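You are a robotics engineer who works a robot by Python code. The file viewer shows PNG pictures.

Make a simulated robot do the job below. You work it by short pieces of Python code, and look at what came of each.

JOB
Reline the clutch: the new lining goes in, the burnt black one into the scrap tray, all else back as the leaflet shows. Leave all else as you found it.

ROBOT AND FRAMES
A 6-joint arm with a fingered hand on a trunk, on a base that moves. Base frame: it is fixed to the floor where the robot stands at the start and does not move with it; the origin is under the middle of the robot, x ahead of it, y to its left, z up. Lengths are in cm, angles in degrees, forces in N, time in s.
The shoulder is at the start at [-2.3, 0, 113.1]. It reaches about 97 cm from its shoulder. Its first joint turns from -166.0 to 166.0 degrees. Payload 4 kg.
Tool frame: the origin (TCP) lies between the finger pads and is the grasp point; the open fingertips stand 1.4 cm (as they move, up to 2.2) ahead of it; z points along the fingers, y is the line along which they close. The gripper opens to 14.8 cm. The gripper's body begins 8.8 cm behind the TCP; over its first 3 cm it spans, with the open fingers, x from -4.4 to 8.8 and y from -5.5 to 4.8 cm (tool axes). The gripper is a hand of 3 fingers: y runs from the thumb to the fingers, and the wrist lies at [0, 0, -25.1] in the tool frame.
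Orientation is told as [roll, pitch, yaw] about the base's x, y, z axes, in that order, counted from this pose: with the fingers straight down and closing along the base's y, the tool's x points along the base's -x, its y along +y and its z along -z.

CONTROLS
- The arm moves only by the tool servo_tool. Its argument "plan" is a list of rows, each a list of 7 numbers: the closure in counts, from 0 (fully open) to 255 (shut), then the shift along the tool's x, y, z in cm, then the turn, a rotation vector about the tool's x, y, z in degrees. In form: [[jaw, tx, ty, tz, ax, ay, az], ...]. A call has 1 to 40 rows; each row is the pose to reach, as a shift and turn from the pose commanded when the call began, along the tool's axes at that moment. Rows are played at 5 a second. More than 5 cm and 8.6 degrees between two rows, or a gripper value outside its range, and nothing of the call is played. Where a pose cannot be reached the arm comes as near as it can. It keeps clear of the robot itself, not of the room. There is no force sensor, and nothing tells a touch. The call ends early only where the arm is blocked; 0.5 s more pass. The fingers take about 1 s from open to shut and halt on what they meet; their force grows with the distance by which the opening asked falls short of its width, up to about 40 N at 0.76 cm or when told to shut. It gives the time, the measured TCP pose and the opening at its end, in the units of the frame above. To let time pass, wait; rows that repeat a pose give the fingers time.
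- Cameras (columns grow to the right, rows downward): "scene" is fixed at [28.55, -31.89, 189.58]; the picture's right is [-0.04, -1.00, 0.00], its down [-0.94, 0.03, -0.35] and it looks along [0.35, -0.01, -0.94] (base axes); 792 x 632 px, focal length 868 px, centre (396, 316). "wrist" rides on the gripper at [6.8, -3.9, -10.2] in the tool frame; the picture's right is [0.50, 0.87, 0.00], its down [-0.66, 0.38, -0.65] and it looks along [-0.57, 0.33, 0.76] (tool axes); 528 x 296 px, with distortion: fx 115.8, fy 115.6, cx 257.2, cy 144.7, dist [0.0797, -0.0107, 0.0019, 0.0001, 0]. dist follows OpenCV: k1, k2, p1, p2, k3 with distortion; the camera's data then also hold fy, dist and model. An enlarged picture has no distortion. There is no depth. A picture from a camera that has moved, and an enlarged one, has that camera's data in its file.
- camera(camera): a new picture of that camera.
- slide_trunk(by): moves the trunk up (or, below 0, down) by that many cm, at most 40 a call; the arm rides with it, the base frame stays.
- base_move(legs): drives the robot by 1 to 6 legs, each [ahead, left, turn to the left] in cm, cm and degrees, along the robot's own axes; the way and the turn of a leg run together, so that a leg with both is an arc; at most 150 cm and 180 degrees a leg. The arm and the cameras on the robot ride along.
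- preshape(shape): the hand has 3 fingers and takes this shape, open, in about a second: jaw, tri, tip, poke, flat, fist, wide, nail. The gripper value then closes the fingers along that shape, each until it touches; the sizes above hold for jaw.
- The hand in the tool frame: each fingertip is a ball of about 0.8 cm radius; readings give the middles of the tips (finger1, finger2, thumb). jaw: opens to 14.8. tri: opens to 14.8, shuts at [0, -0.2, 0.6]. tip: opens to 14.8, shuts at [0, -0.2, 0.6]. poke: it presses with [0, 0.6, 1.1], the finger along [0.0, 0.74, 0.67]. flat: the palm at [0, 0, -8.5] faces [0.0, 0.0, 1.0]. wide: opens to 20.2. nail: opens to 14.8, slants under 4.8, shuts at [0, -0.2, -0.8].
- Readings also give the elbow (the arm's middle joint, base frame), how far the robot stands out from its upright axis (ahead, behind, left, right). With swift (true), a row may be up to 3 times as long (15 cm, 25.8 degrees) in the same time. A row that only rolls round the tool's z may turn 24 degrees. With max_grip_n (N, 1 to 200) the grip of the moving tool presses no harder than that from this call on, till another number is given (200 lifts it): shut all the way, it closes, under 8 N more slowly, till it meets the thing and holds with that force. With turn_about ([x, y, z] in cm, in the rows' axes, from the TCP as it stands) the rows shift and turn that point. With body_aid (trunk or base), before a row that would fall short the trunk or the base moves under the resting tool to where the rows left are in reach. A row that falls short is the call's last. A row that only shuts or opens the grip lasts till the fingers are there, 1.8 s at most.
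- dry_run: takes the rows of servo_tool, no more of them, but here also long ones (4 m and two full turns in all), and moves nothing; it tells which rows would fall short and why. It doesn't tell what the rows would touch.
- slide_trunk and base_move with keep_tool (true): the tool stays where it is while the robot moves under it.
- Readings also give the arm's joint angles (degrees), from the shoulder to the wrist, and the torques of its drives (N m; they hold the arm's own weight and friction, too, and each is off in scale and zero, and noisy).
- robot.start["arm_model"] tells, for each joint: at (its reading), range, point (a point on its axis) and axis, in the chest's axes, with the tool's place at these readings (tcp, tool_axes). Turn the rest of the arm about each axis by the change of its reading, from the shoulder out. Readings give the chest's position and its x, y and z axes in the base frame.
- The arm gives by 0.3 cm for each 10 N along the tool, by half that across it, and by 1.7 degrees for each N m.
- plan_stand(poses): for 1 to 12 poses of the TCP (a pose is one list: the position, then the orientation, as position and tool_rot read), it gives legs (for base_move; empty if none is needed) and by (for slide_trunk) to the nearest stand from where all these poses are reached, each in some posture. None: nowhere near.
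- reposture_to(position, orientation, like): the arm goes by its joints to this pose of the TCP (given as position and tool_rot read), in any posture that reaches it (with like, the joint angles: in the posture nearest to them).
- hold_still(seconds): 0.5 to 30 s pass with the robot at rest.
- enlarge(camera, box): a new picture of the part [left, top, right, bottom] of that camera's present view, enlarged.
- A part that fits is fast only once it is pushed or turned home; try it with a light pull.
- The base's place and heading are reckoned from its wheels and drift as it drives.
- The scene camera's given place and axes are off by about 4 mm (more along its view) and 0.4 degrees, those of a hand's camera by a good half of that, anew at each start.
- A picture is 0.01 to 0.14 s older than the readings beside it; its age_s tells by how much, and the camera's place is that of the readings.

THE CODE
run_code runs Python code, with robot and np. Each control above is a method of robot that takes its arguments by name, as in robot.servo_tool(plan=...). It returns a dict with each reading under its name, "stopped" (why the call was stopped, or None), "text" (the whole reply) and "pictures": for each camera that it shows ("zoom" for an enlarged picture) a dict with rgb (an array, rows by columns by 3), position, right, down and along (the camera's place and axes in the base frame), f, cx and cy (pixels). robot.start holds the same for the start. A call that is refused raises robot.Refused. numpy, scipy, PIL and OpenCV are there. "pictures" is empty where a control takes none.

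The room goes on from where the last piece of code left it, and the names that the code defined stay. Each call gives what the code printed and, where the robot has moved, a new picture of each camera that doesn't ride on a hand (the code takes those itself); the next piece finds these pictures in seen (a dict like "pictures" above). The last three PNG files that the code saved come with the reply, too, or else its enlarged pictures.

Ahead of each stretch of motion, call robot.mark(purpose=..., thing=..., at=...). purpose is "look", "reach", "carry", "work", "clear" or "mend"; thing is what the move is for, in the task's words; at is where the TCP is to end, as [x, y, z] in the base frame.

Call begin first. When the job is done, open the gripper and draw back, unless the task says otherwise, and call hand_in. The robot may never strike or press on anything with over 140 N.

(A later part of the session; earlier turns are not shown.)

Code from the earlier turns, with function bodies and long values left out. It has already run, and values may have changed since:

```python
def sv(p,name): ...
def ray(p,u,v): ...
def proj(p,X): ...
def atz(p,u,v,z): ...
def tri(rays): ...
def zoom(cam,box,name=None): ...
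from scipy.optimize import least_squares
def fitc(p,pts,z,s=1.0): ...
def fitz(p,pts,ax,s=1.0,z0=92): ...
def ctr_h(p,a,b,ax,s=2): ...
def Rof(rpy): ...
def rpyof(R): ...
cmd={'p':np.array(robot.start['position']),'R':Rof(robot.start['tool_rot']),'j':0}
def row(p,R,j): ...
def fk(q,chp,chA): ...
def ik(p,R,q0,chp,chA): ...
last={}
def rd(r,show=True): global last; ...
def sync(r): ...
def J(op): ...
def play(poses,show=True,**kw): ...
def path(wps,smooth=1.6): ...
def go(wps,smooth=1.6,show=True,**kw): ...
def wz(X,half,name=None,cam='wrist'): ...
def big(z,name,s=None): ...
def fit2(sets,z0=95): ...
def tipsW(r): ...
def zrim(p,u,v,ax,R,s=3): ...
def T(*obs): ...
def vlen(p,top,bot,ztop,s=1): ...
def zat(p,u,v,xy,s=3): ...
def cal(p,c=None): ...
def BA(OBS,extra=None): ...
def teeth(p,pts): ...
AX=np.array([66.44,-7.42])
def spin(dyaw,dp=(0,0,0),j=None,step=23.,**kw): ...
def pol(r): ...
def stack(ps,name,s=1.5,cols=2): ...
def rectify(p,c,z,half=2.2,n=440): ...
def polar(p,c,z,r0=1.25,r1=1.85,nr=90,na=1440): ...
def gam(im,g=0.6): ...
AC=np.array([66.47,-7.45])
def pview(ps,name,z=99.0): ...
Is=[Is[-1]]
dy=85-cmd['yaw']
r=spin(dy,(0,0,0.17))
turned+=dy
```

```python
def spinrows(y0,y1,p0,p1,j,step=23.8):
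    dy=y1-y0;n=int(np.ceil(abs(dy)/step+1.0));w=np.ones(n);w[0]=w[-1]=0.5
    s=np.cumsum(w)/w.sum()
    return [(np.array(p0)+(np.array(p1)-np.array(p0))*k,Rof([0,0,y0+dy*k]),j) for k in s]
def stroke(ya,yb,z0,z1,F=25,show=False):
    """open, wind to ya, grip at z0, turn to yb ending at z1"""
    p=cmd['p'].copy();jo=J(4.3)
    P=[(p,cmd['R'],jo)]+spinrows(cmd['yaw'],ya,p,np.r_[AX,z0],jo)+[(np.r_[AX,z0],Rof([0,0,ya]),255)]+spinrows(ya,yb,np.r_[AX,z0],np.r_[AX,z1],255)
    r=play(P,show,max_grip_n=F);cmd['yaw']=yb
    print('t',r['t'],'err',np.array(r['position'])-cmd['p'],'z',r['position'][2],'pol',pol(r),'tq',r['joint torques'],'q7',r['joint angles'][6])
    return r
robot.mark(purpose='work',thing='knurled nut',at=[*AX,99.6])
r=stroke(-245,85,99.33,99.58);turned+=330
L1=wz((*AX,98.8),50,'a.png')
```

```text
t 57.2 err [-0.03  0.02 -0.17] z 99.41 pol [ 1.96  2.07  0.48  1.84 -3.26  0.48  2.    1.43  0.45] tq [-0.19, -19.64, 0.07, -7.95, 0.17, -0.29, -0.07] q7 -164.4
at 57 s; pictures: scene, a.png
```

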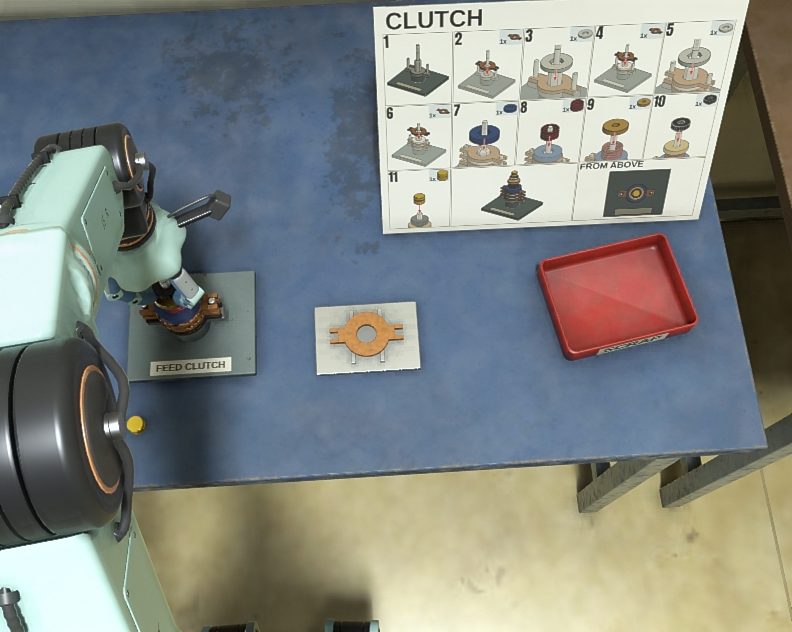

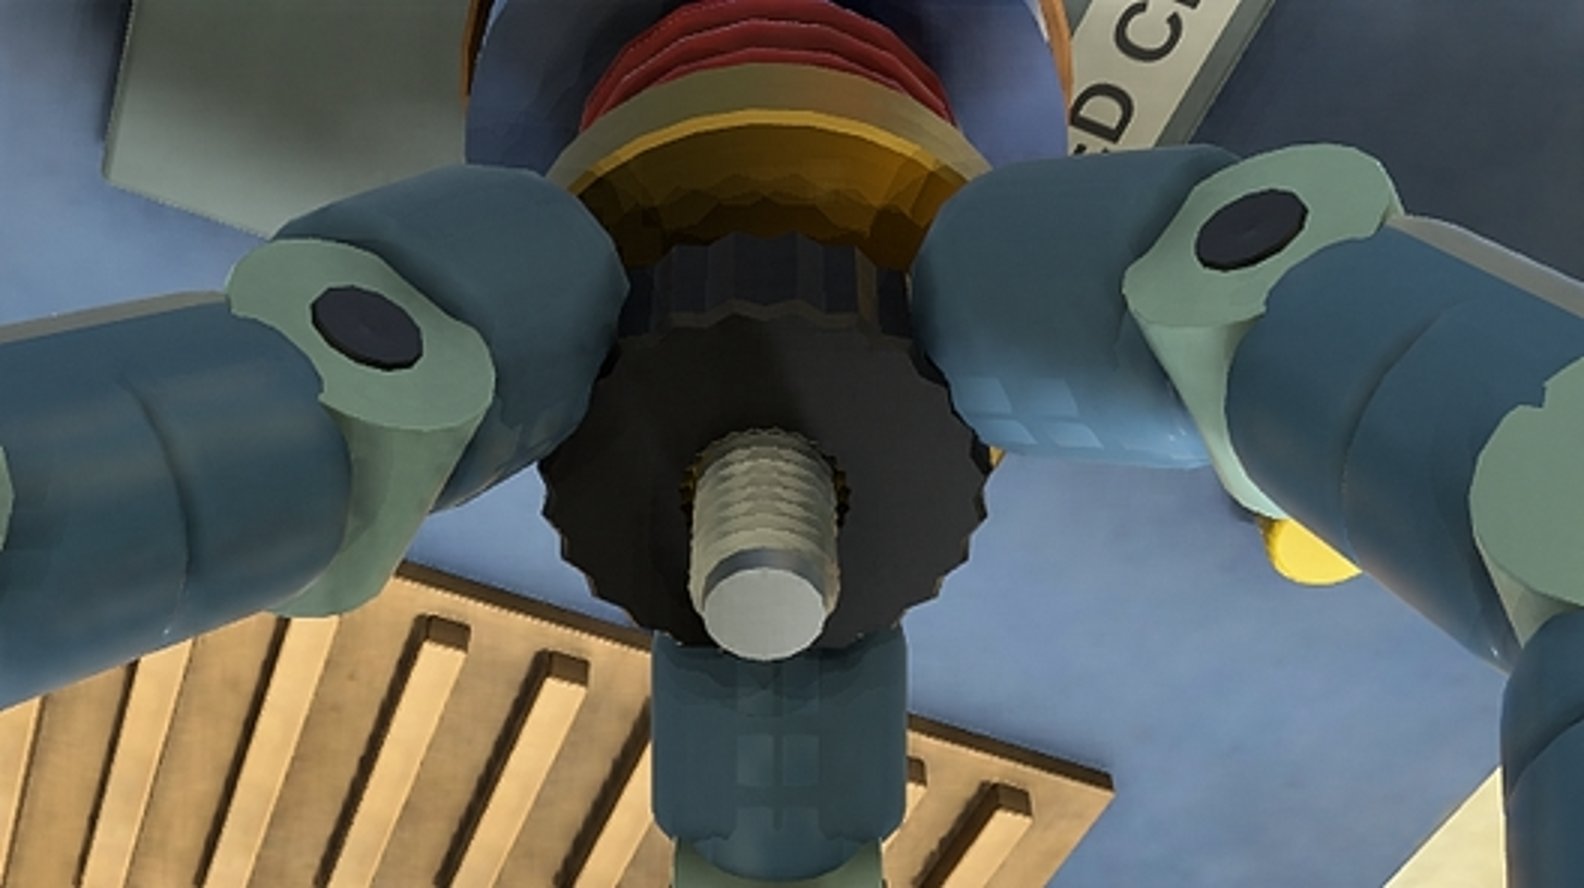

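```python
zg=99.33+0.1375
Ls=[L1]
for k in range(3):
    robot.mark(purpose='work',thing='knurled nut',at=[*AX,zg+0.28])
    r=stroke(-245,85,zg,zg+0.28);turned+=330;zg+=0.1375
    Ls.append(wz((*AX,98.8),50))
    P=pol(r)
    if r['joint torques'][1]>-18.0 or max(abs(P[1]),abs(P[4]))>15 or r['stopped']: break
print(turned);stack(Ls,'a.png')
```

```text
t 65.6 err [ 0.08  0.12 -0.27] z 99.48 pol [ 2.1  -0.87  0.51  1.93  0.26  0.52  1.89  0.91  0.49] tq [-0.16, -19.34, -0.1, -6.19, -0.1, 0.52, -0.03] q7 -164.7
t 74.3 err [ 0.08 -0.07 -0.36] z 99.53 pol [ 1.92 -1.03  0.44  2.    1.64  0.62  2.01  0.57  0.46] tq [-1.29, -18.47, -0.15, -7.04, 0.57, 0.33, -0.13] q7 -165.0
t 82.5 err [ 0.06  0.04 -0.08] z 99.94 pol [ 2.07 -1.7   0.49  1.85 -1.55  0.5   2.01  0.57  0.46] tq [-0.43, -16.11, -0.29, -5.89, -0.2, 0.05, 0.01] q7 -164.8
1582.4
at 82 s; pictures: scene, a.png
```

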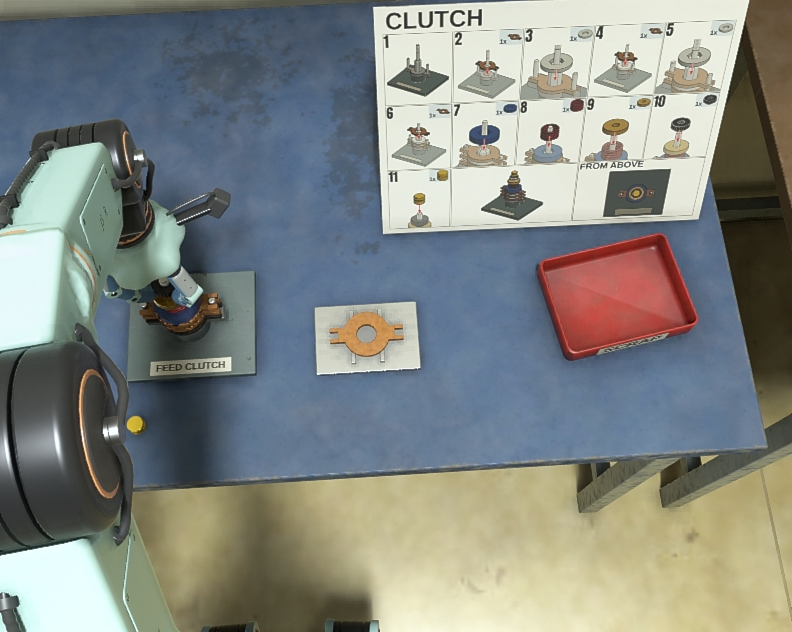

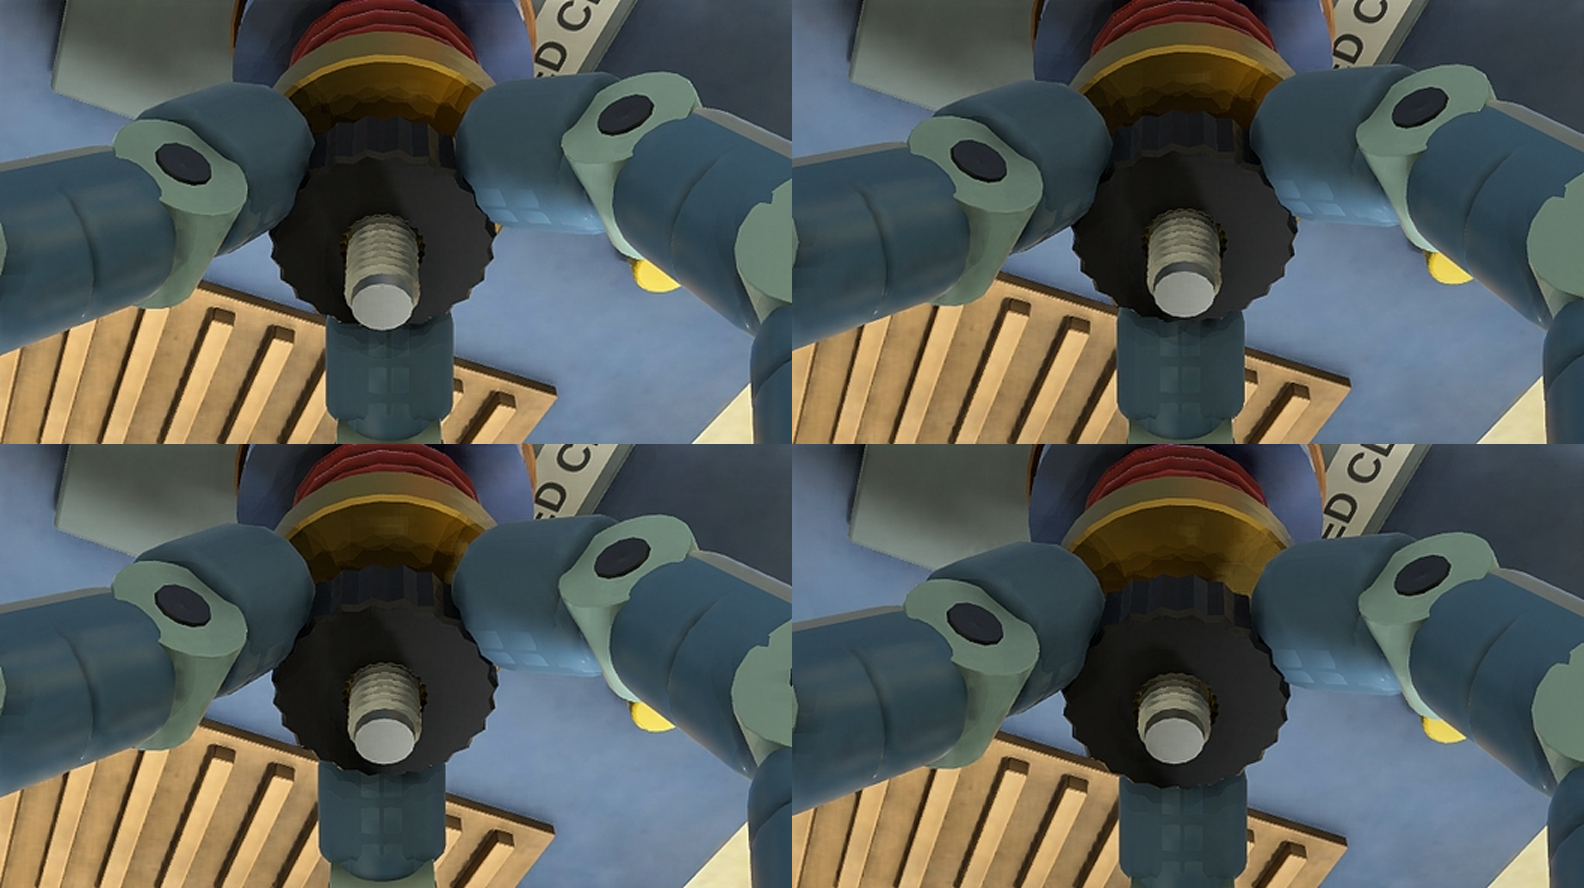

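```python
NUT=np.array([53.5,-8.5])
robot.mark(purpose='carry',thing='knurled nut',at=[*NUT,86.7])
r=go([((*AX,100.6),None,None,0.4)],smooth=0.6)
if r['position'][2]>100.35:
    r=go([((*AX,103.6),None,None,1.2)],smooth=1.0)
M0=wz((*AX,100),50,'a.png')
M1=wz((*AX,100),30,'b.png','scene')
```

```text
t 83.5 pos [66.46, -7.39, 100.56] rot [0.0, 0.1, 84.8] open 2.7 stop None | err [ 0.02  0.03 -0.04]
   tips [[1.82, 0.98, 0.49], [-1.58, 0.97, 0.5], [0.02, -2.01, 0.46]] q [-9.3, 19.5, 0.0, 103.2, -1.6, 50.2, -164.5] tq [0.2, -16.6, 0.26, -6.34, 0.01, 0.06, -0.01]
t 84.8 pos [66.51, -7.44, 103.49] rot [0.0, 0.1, 84.8] open 2.73 stop None | err [ 0.07 -0.02 -0.11]
   tips [[1.82, 0.98, 0.49], [-1.6, 0.9, 0.46], [0.0, -2.15, 0.53]] q [-9.2, 17.1, 0.0, 101.3, -1.5, 54.4, -164.7] tq [-0.33, -15.89, 0.15, -6.56, -0.03, 0.15, -0.04]
at 85 s; pictures: scene, a.png, b.png
```

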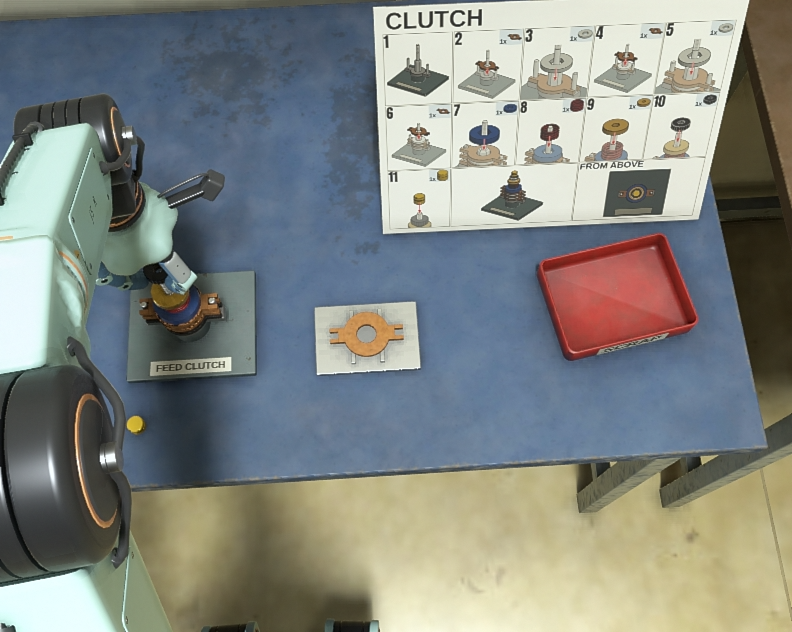

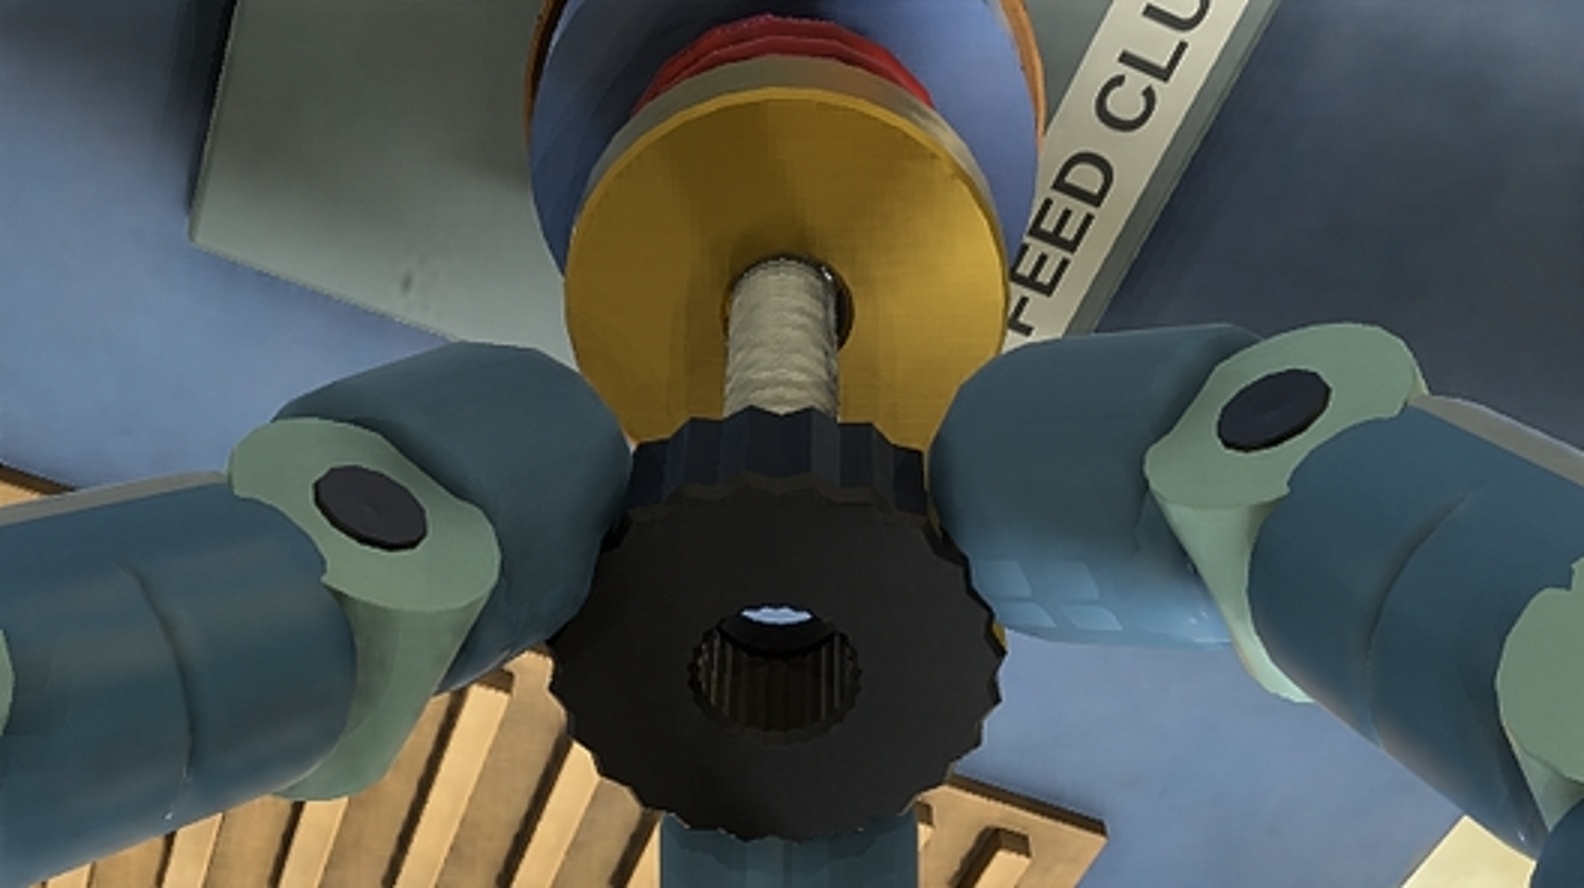

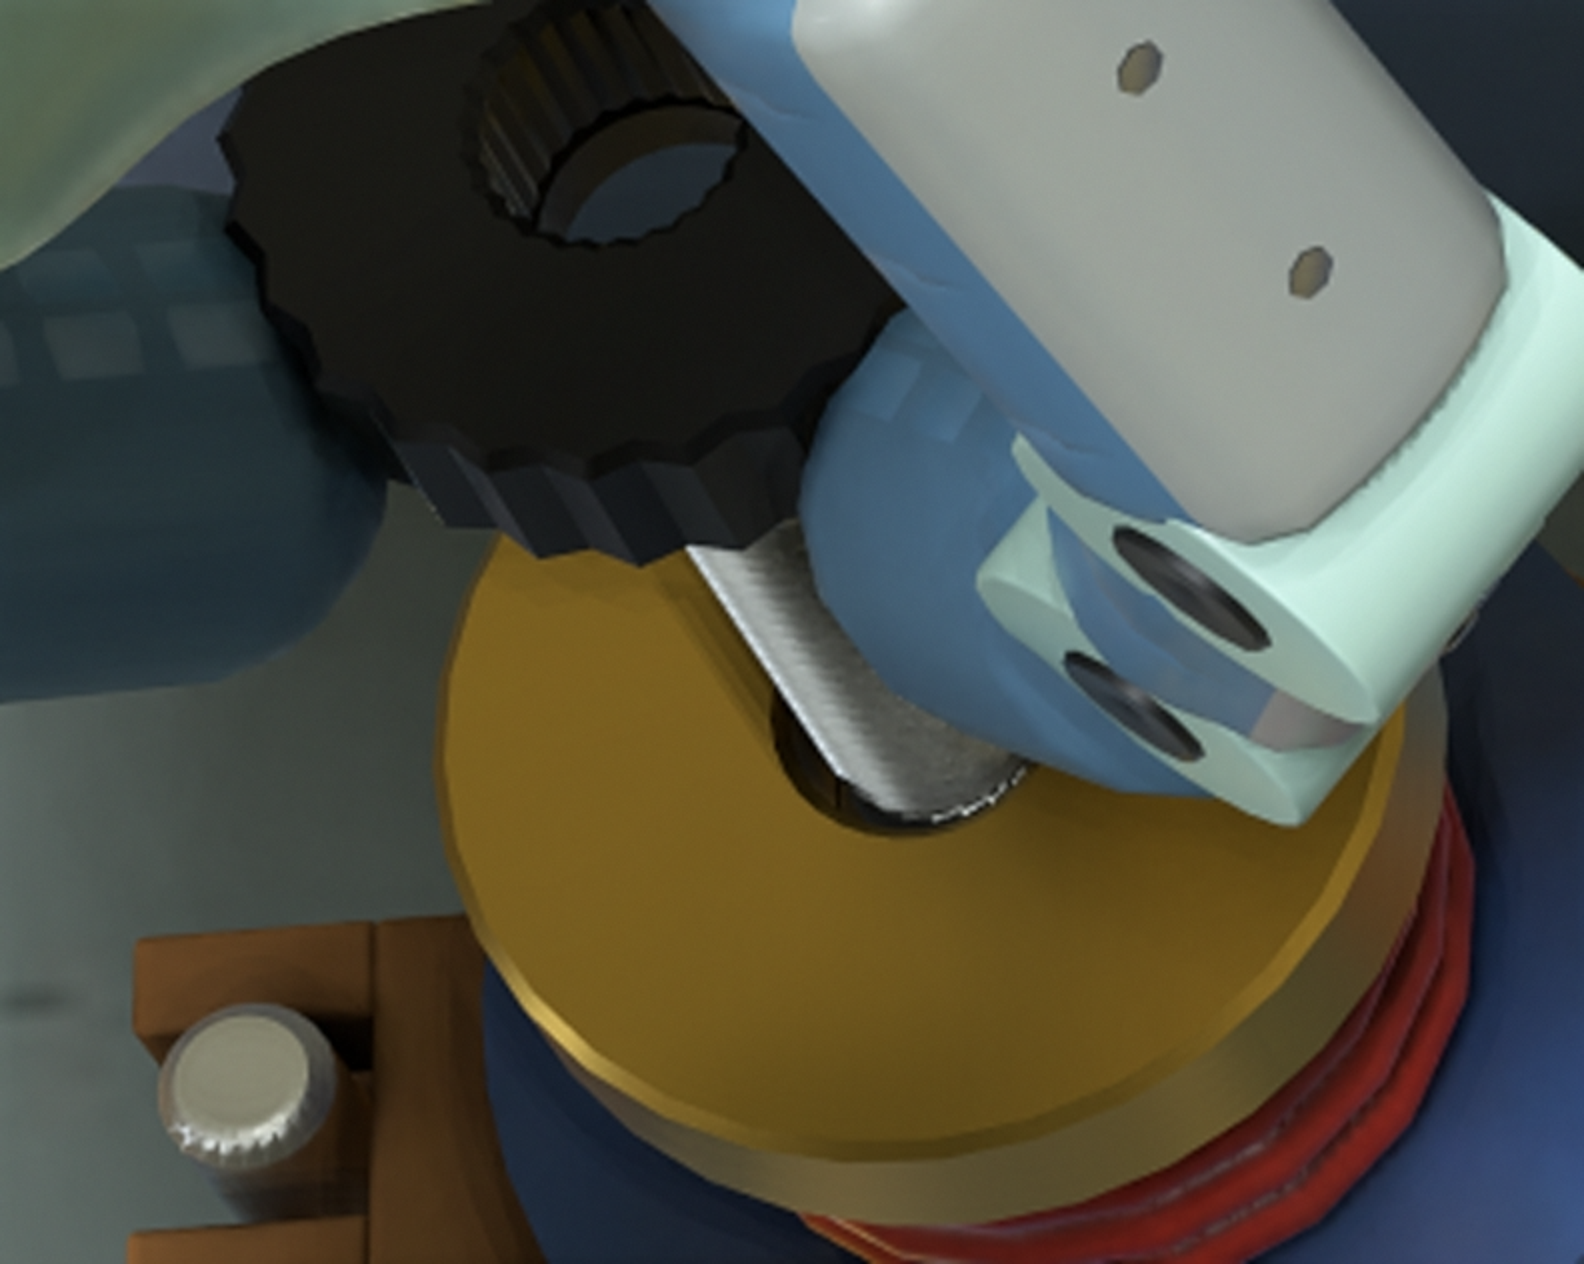

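```python
def fitR(p,pts,R,z0,s=3):
    p=cal(p)
    def f(x):
        P=np.array([atz(p,u/s,v/s,x[2])[:2] for u,v in pts]);return np.linalg.norm(P-x[:2],axis=1)-R
    P=np.array([atz(p,u/s,v/s,z0)[:2] for u,v in pts])
    r=least_squares(f,[*P.mean(0),z0]);return r.x,np.abs(r.fun).max()
print('washer',fitz(cal(M0),[(566,290),(590,200),(660,128),(785,92),(900,122),(975,200),(1003,290),(580,370)],AC,3,97))
print('nut',fitz(cal(M0),[(551,688),(567,733),(598,777),(644,811),(697,832),(868,832),(918,806),(959,770),(988,726),(1002,700)],np.array(last['position'][:2]),3,103))
r=go([((*AX,104.2),None,None,2),((57.5,-8.2,102),60,None,3.5),((*NUT,94),40,None,4),((*NUT,88.2),31.6,None,3.5),((*NUT,86.68),None,None,0.6)],max_grip_n=15)
N0=wz((*NUT,86),50,'a.png')
N1=robot.camera(camera='wrist')['pictures']['wrist'];big(N1,'b.png',3)
```

```text
washer (array([97.36,  2.08]), np.float64(0.022717108462908975))
nut (array([103.08,   1.62]), np.float64(0.01888846909471731))
t 87.6 pos [53.63, -8.62, 86.58] rot [0.0, 0.1, 31.7] open 2.72 stop None | err [ 0.13 -0.12 -0.1 ]
   tips [[1.8, 0.85, 0.57], [-1.62, 0.79, 0.53], [0.04, -2.18, 0.56]] q [-10.3, 23.1, 0.0, 132.0, -4.5, 17.9, -107.0] tq [0.19, -15.42, 0.06, -3.03, 0.03, 0.0, -0.06]
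at 88 s; pictures: scene, a.png, b.png
```

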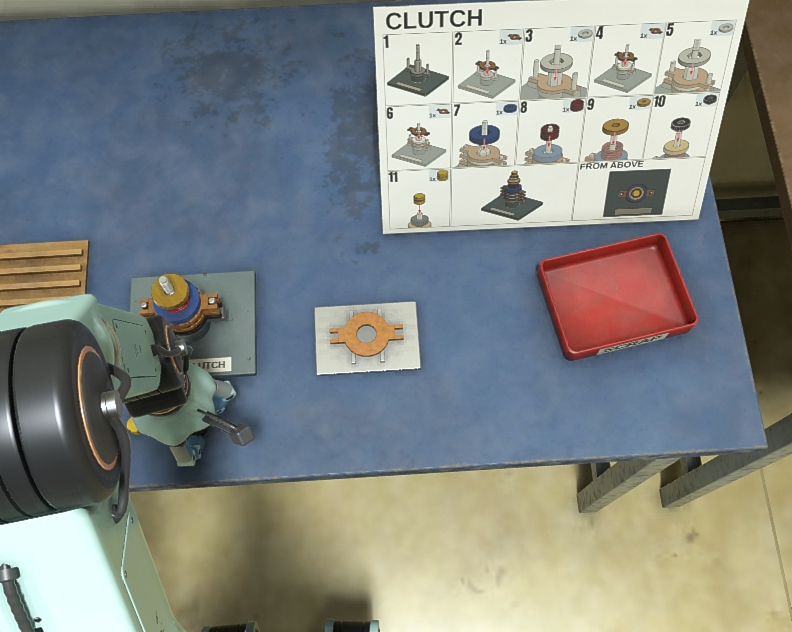

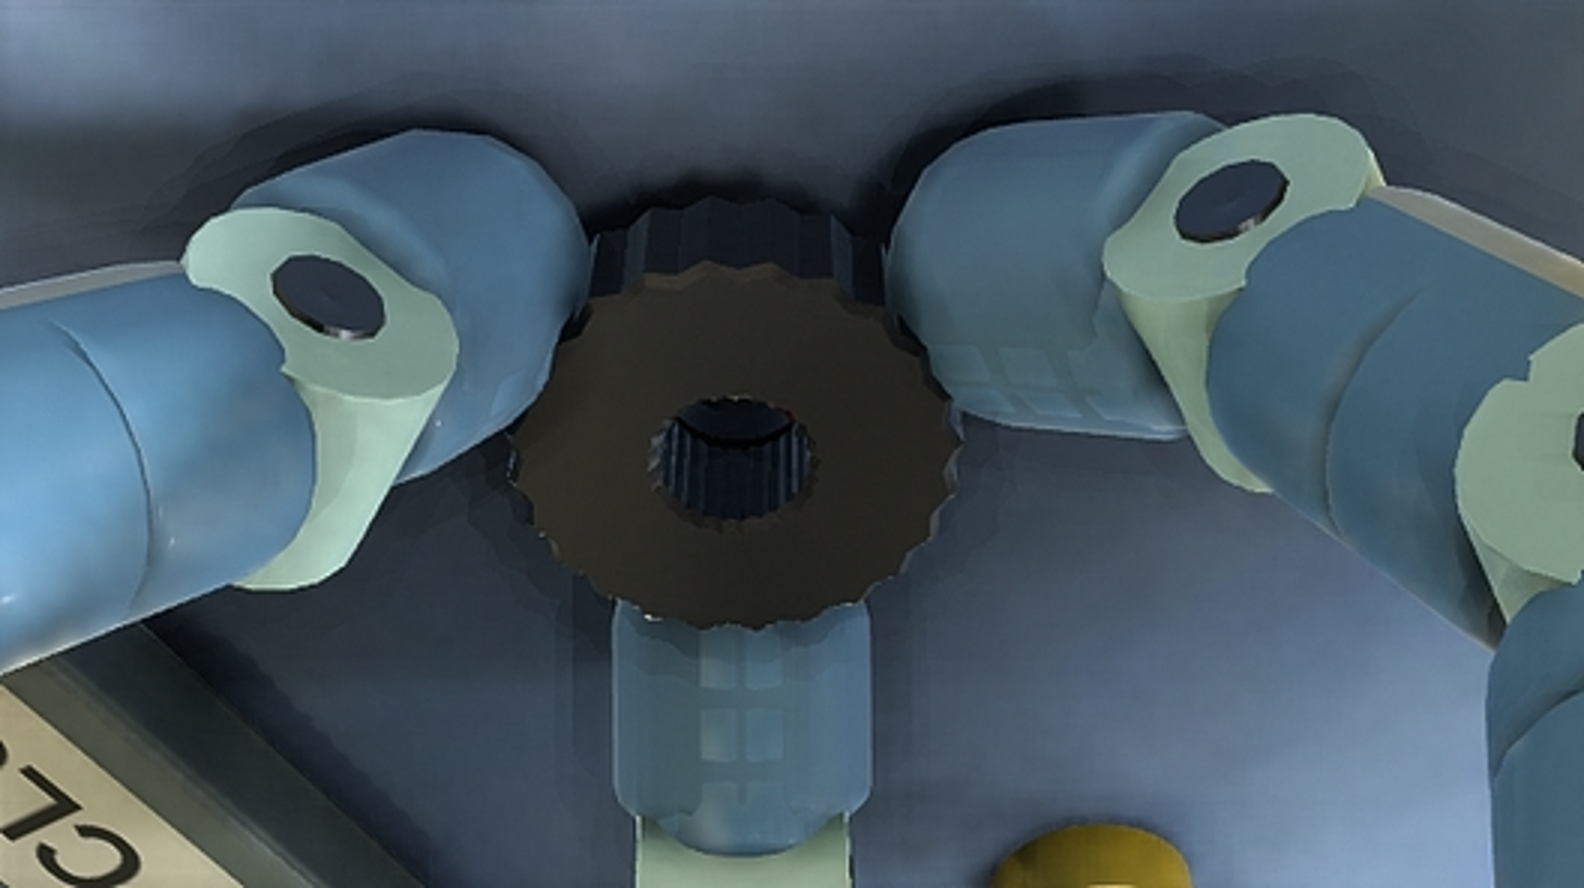

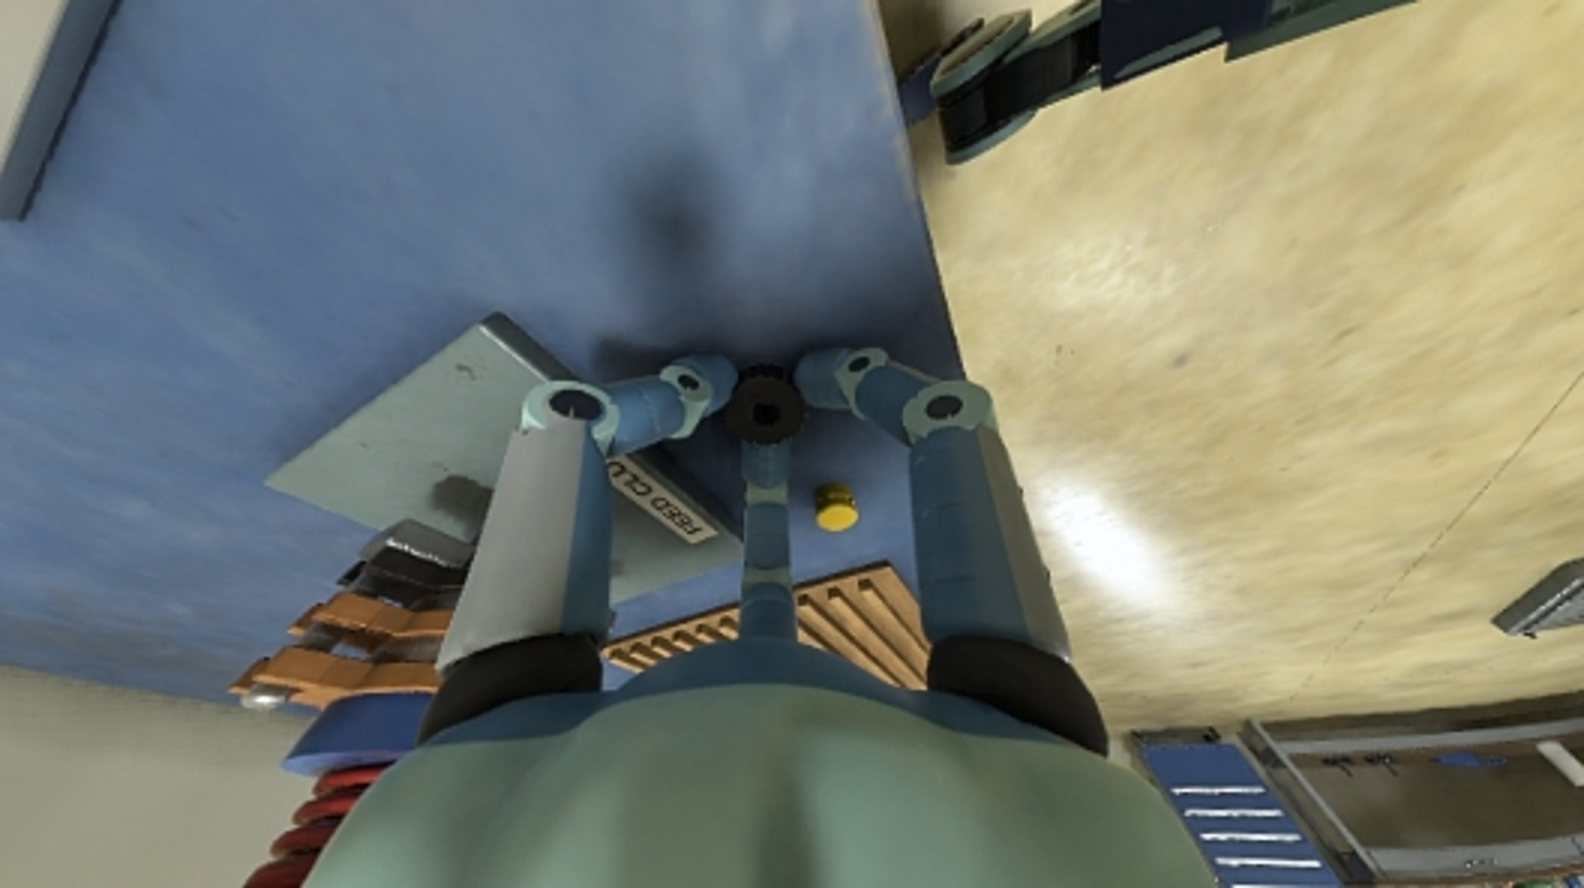

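```python
NUTpose=dict(last)
robot.mark(purpose='clear',thing='knurled nut',at=[*NUT,91])
r=play([(cmd['p'],cmd['R'],J(4.4))])
N2=wz((*NUT,86),50,'a.png')
robot.mark(purpose='reach',thing='brass washer',at=[*AX,97.85])
r=go([((*NUT,91),None,None,2.5),((56,-8.2,103.5),None,J(5.6),4),((*AX,104),None,None,3.5),((*AX,100.5),None,None,2.5),((*AX,97.9),None,None,1.5)])
O0=wz((*AX,97.2),50,'b.png')
r=play([(cmd['p'],cmd['R'],255)],max_grip_n=10);print(pol(r),tipsW(r).mean(0))
O1=wz((*AX,97.2),50,'c.png')
```

```text
t 88.8 pos [53.62, -8.62, 86.59] rot [0.0, 0.1, 31.7] open 4.53 stop None | err [ 0.12 -0.12 -0.09]
   tips [[2.63, 1.53, 0.63], [-2.62, 1.43, 0.61], [0.02, -2.99, 0.49]] q [-10.3, 23.1, 0.0, 132.0, -4.6, 17.9, -106.9] tq [-0.04, -13.93, 0.18, -3.27, 0.04, 0.1, -0.04]
t 91.9 pos [66.35, -7.37, 97.81] rot [0.0, 0.1, 31.7] open 5.68 stop None | err [-0.09  0.05 -0.09]
   tips [[3.06, 1.8, 0.63], [-3.12, 1.73, 0.6], [0.0, -3.56, 0.51]] q [-9.3, 21.9, 0.0, 104.3, -1.7, 46.7, -111.2] tq [-0.19, -16.75, -0.41, -5.32, 0.06, 0.02, -0.02]
t 93.2 pos [66.36, -7.37, 97.8] rot [0.0, 0.1, 31.7] open 3.78 stop None | err [-0.08  0.05 -0.1 ]
   tips [[2.32, 1.24, 0.57], [-2.09, 1.22, 0.54], [-0.04, -2.67, 0.45]] q [-9.3, 21.9, 0.0, 104.3, -1.7, 46.7, -111.2] tq [0.1, -17.03, -0.21, -5.73, -0.03, 0.05, -0.05]
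[ 2.63 -1.88  0.57  2.42 -0.27  0.54  2.67 -0.86  0.45] [66.34 -7.46 97.28]
at 93 s; pictures: scene, a.png, b.png, c.png
```

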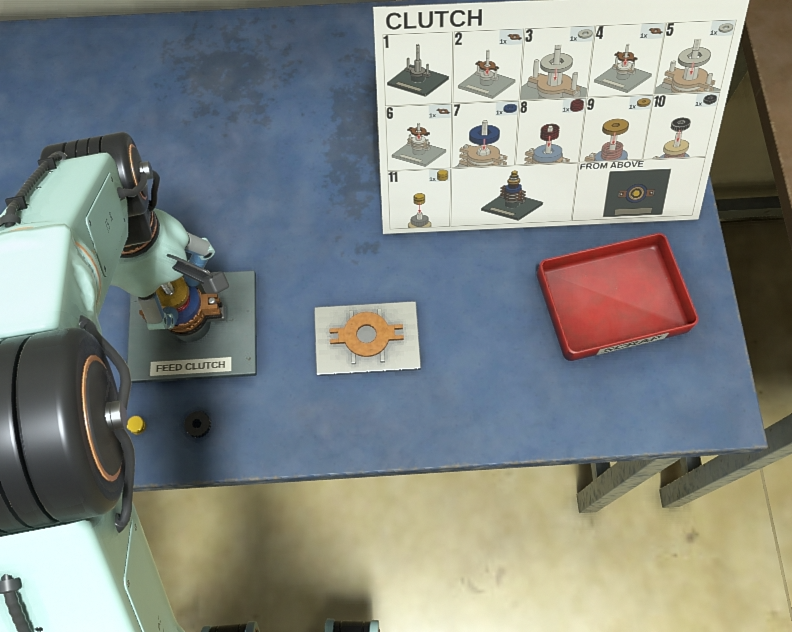

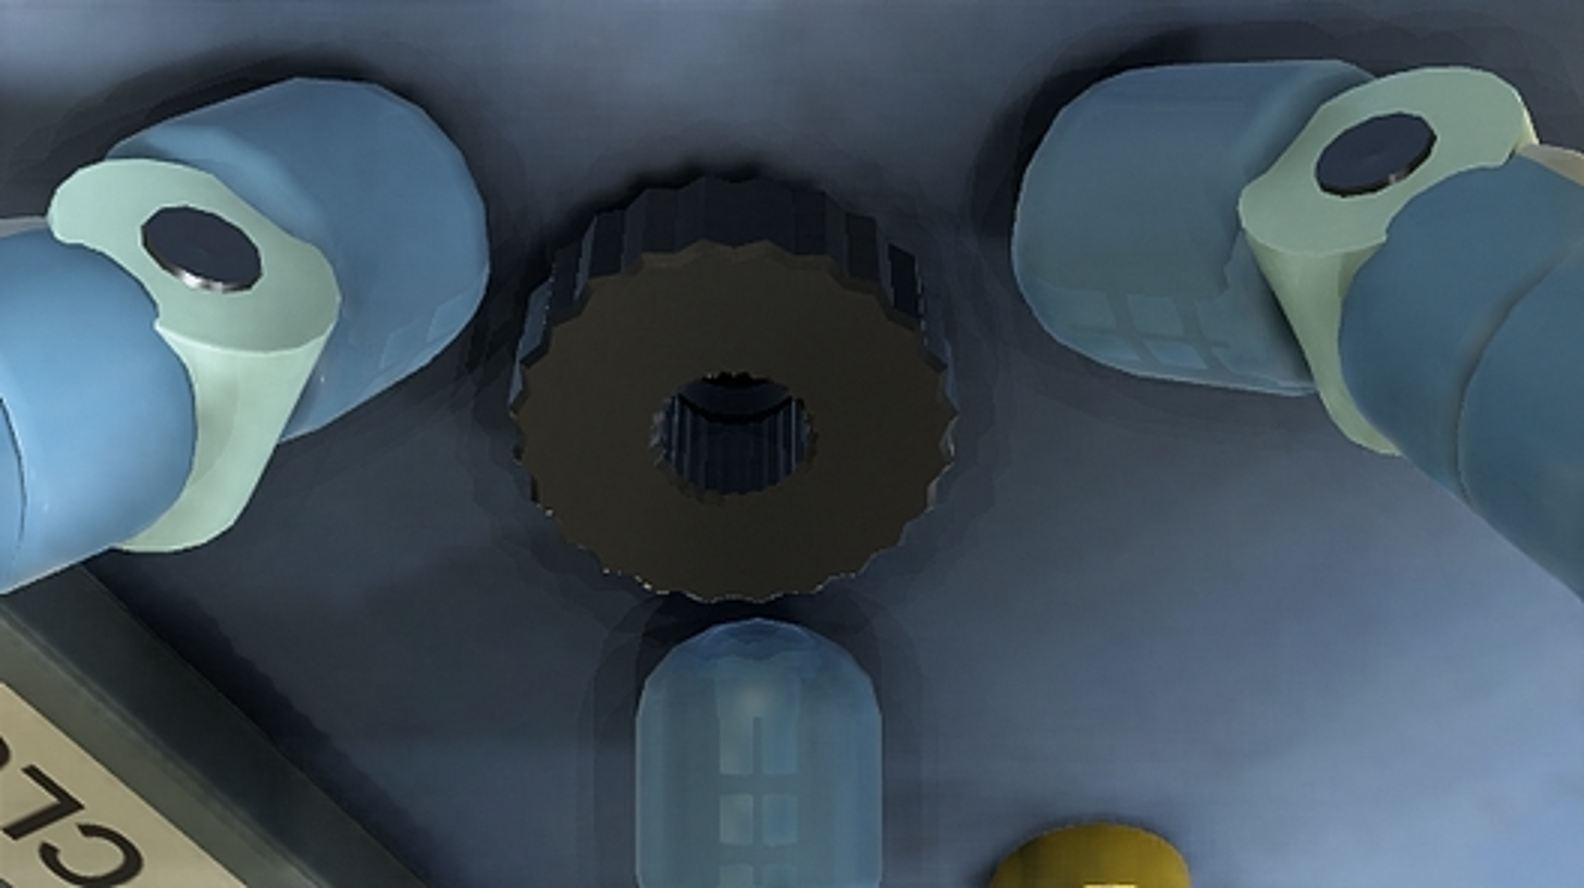

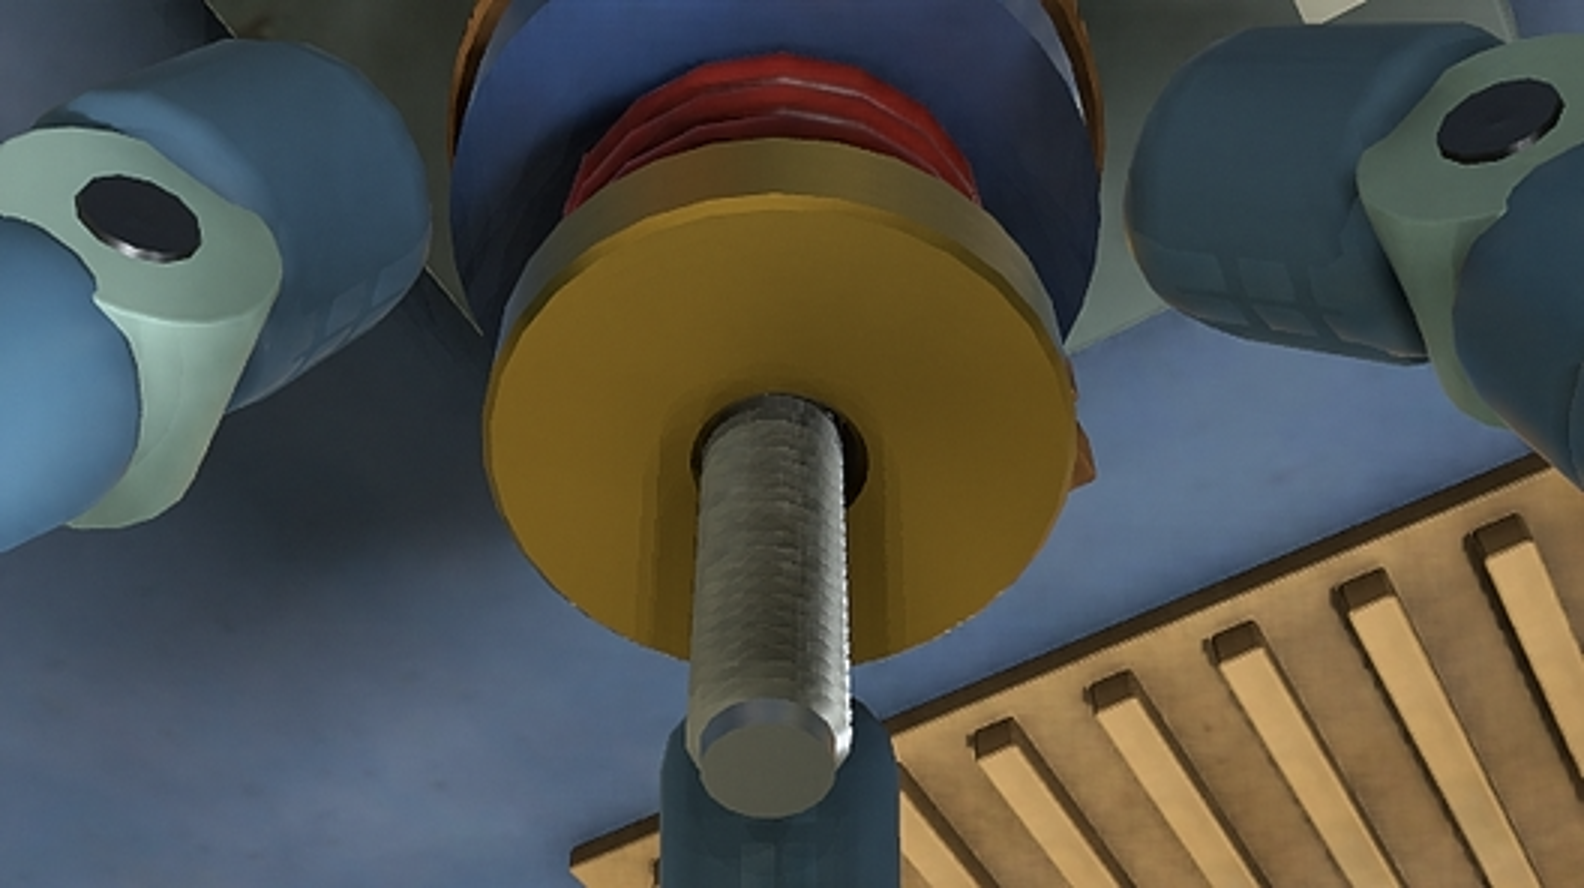

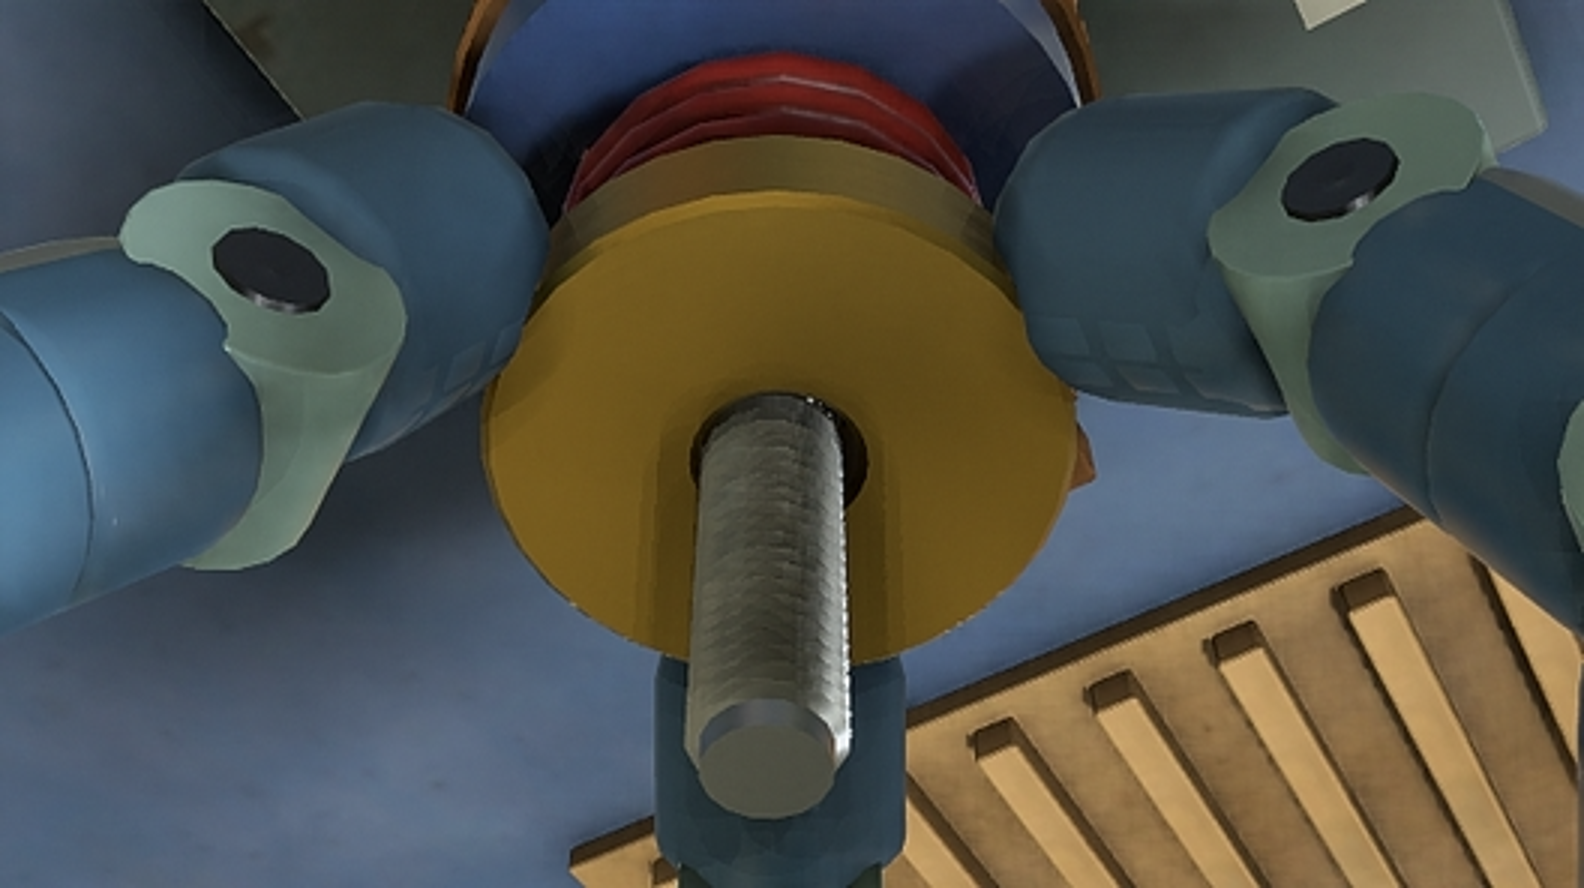

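```python
def ribx(i,y): return 54.98+2.2*i-0.034*(y-6.6)
WAS=np.array([ribx(6.5,11)-1.53,11.0]);print(WAS)
def carry_out(dst,zup,zend,yaw=None,v0=1.2,**kw):
    p=cmd['p'];d=np.array(dst)-p[:2];u=d/np.linalg.norm(d)
    return go([((*p[:2],p[2]+1.0),None,None,0.7),((*p[:2],zup),None,None,v0*1.6),((*(p[:2]+u*7),zup+0.5),None,None,3.5),((*(np.array(dst)-u*1.5),min(zup,zend+8)),yaw,None,4),((*dst,zend+2.2),None,None,3),((*dst,zend),None,None,0.7)],**kw)
robot.mark(purpose='carry',thing='brass washer',at=[*WAS,87.4])
r=carry_out(WAS,103.8,87.45);print(pol(r))
P0=wz((*WAS,86.7),60,'a.png')
P1=robot.camera(camera='wrist')['pictures']['wrist'];big(P1,'b.png',3)
```

```text
[67.6 11. ]
t 96.8 pos [67.77, 10.95, 87.75] rot [0.0, -0.4, 31.7] open 3.68 stop None | err [ 0.17 -0.05  0.3 ]
   tips [[2.35, 1.33, 0.58], [-2.0, 1.29, 0.53], [-0.04, -2.53, 0.48]] q [-27.6, 40.8, 0.0, 90.1, -4.9, 42.4, -90.4] tq [0.34, -14.06, 0.0, -1.5, 0.01, 0.5, -0.08]
[ 2.7  -0.49  0.58  2.38 -2.82  0.53  2.53 -0.91  0.48]
at 97 s; pictures: scene, a.png, b.png
```

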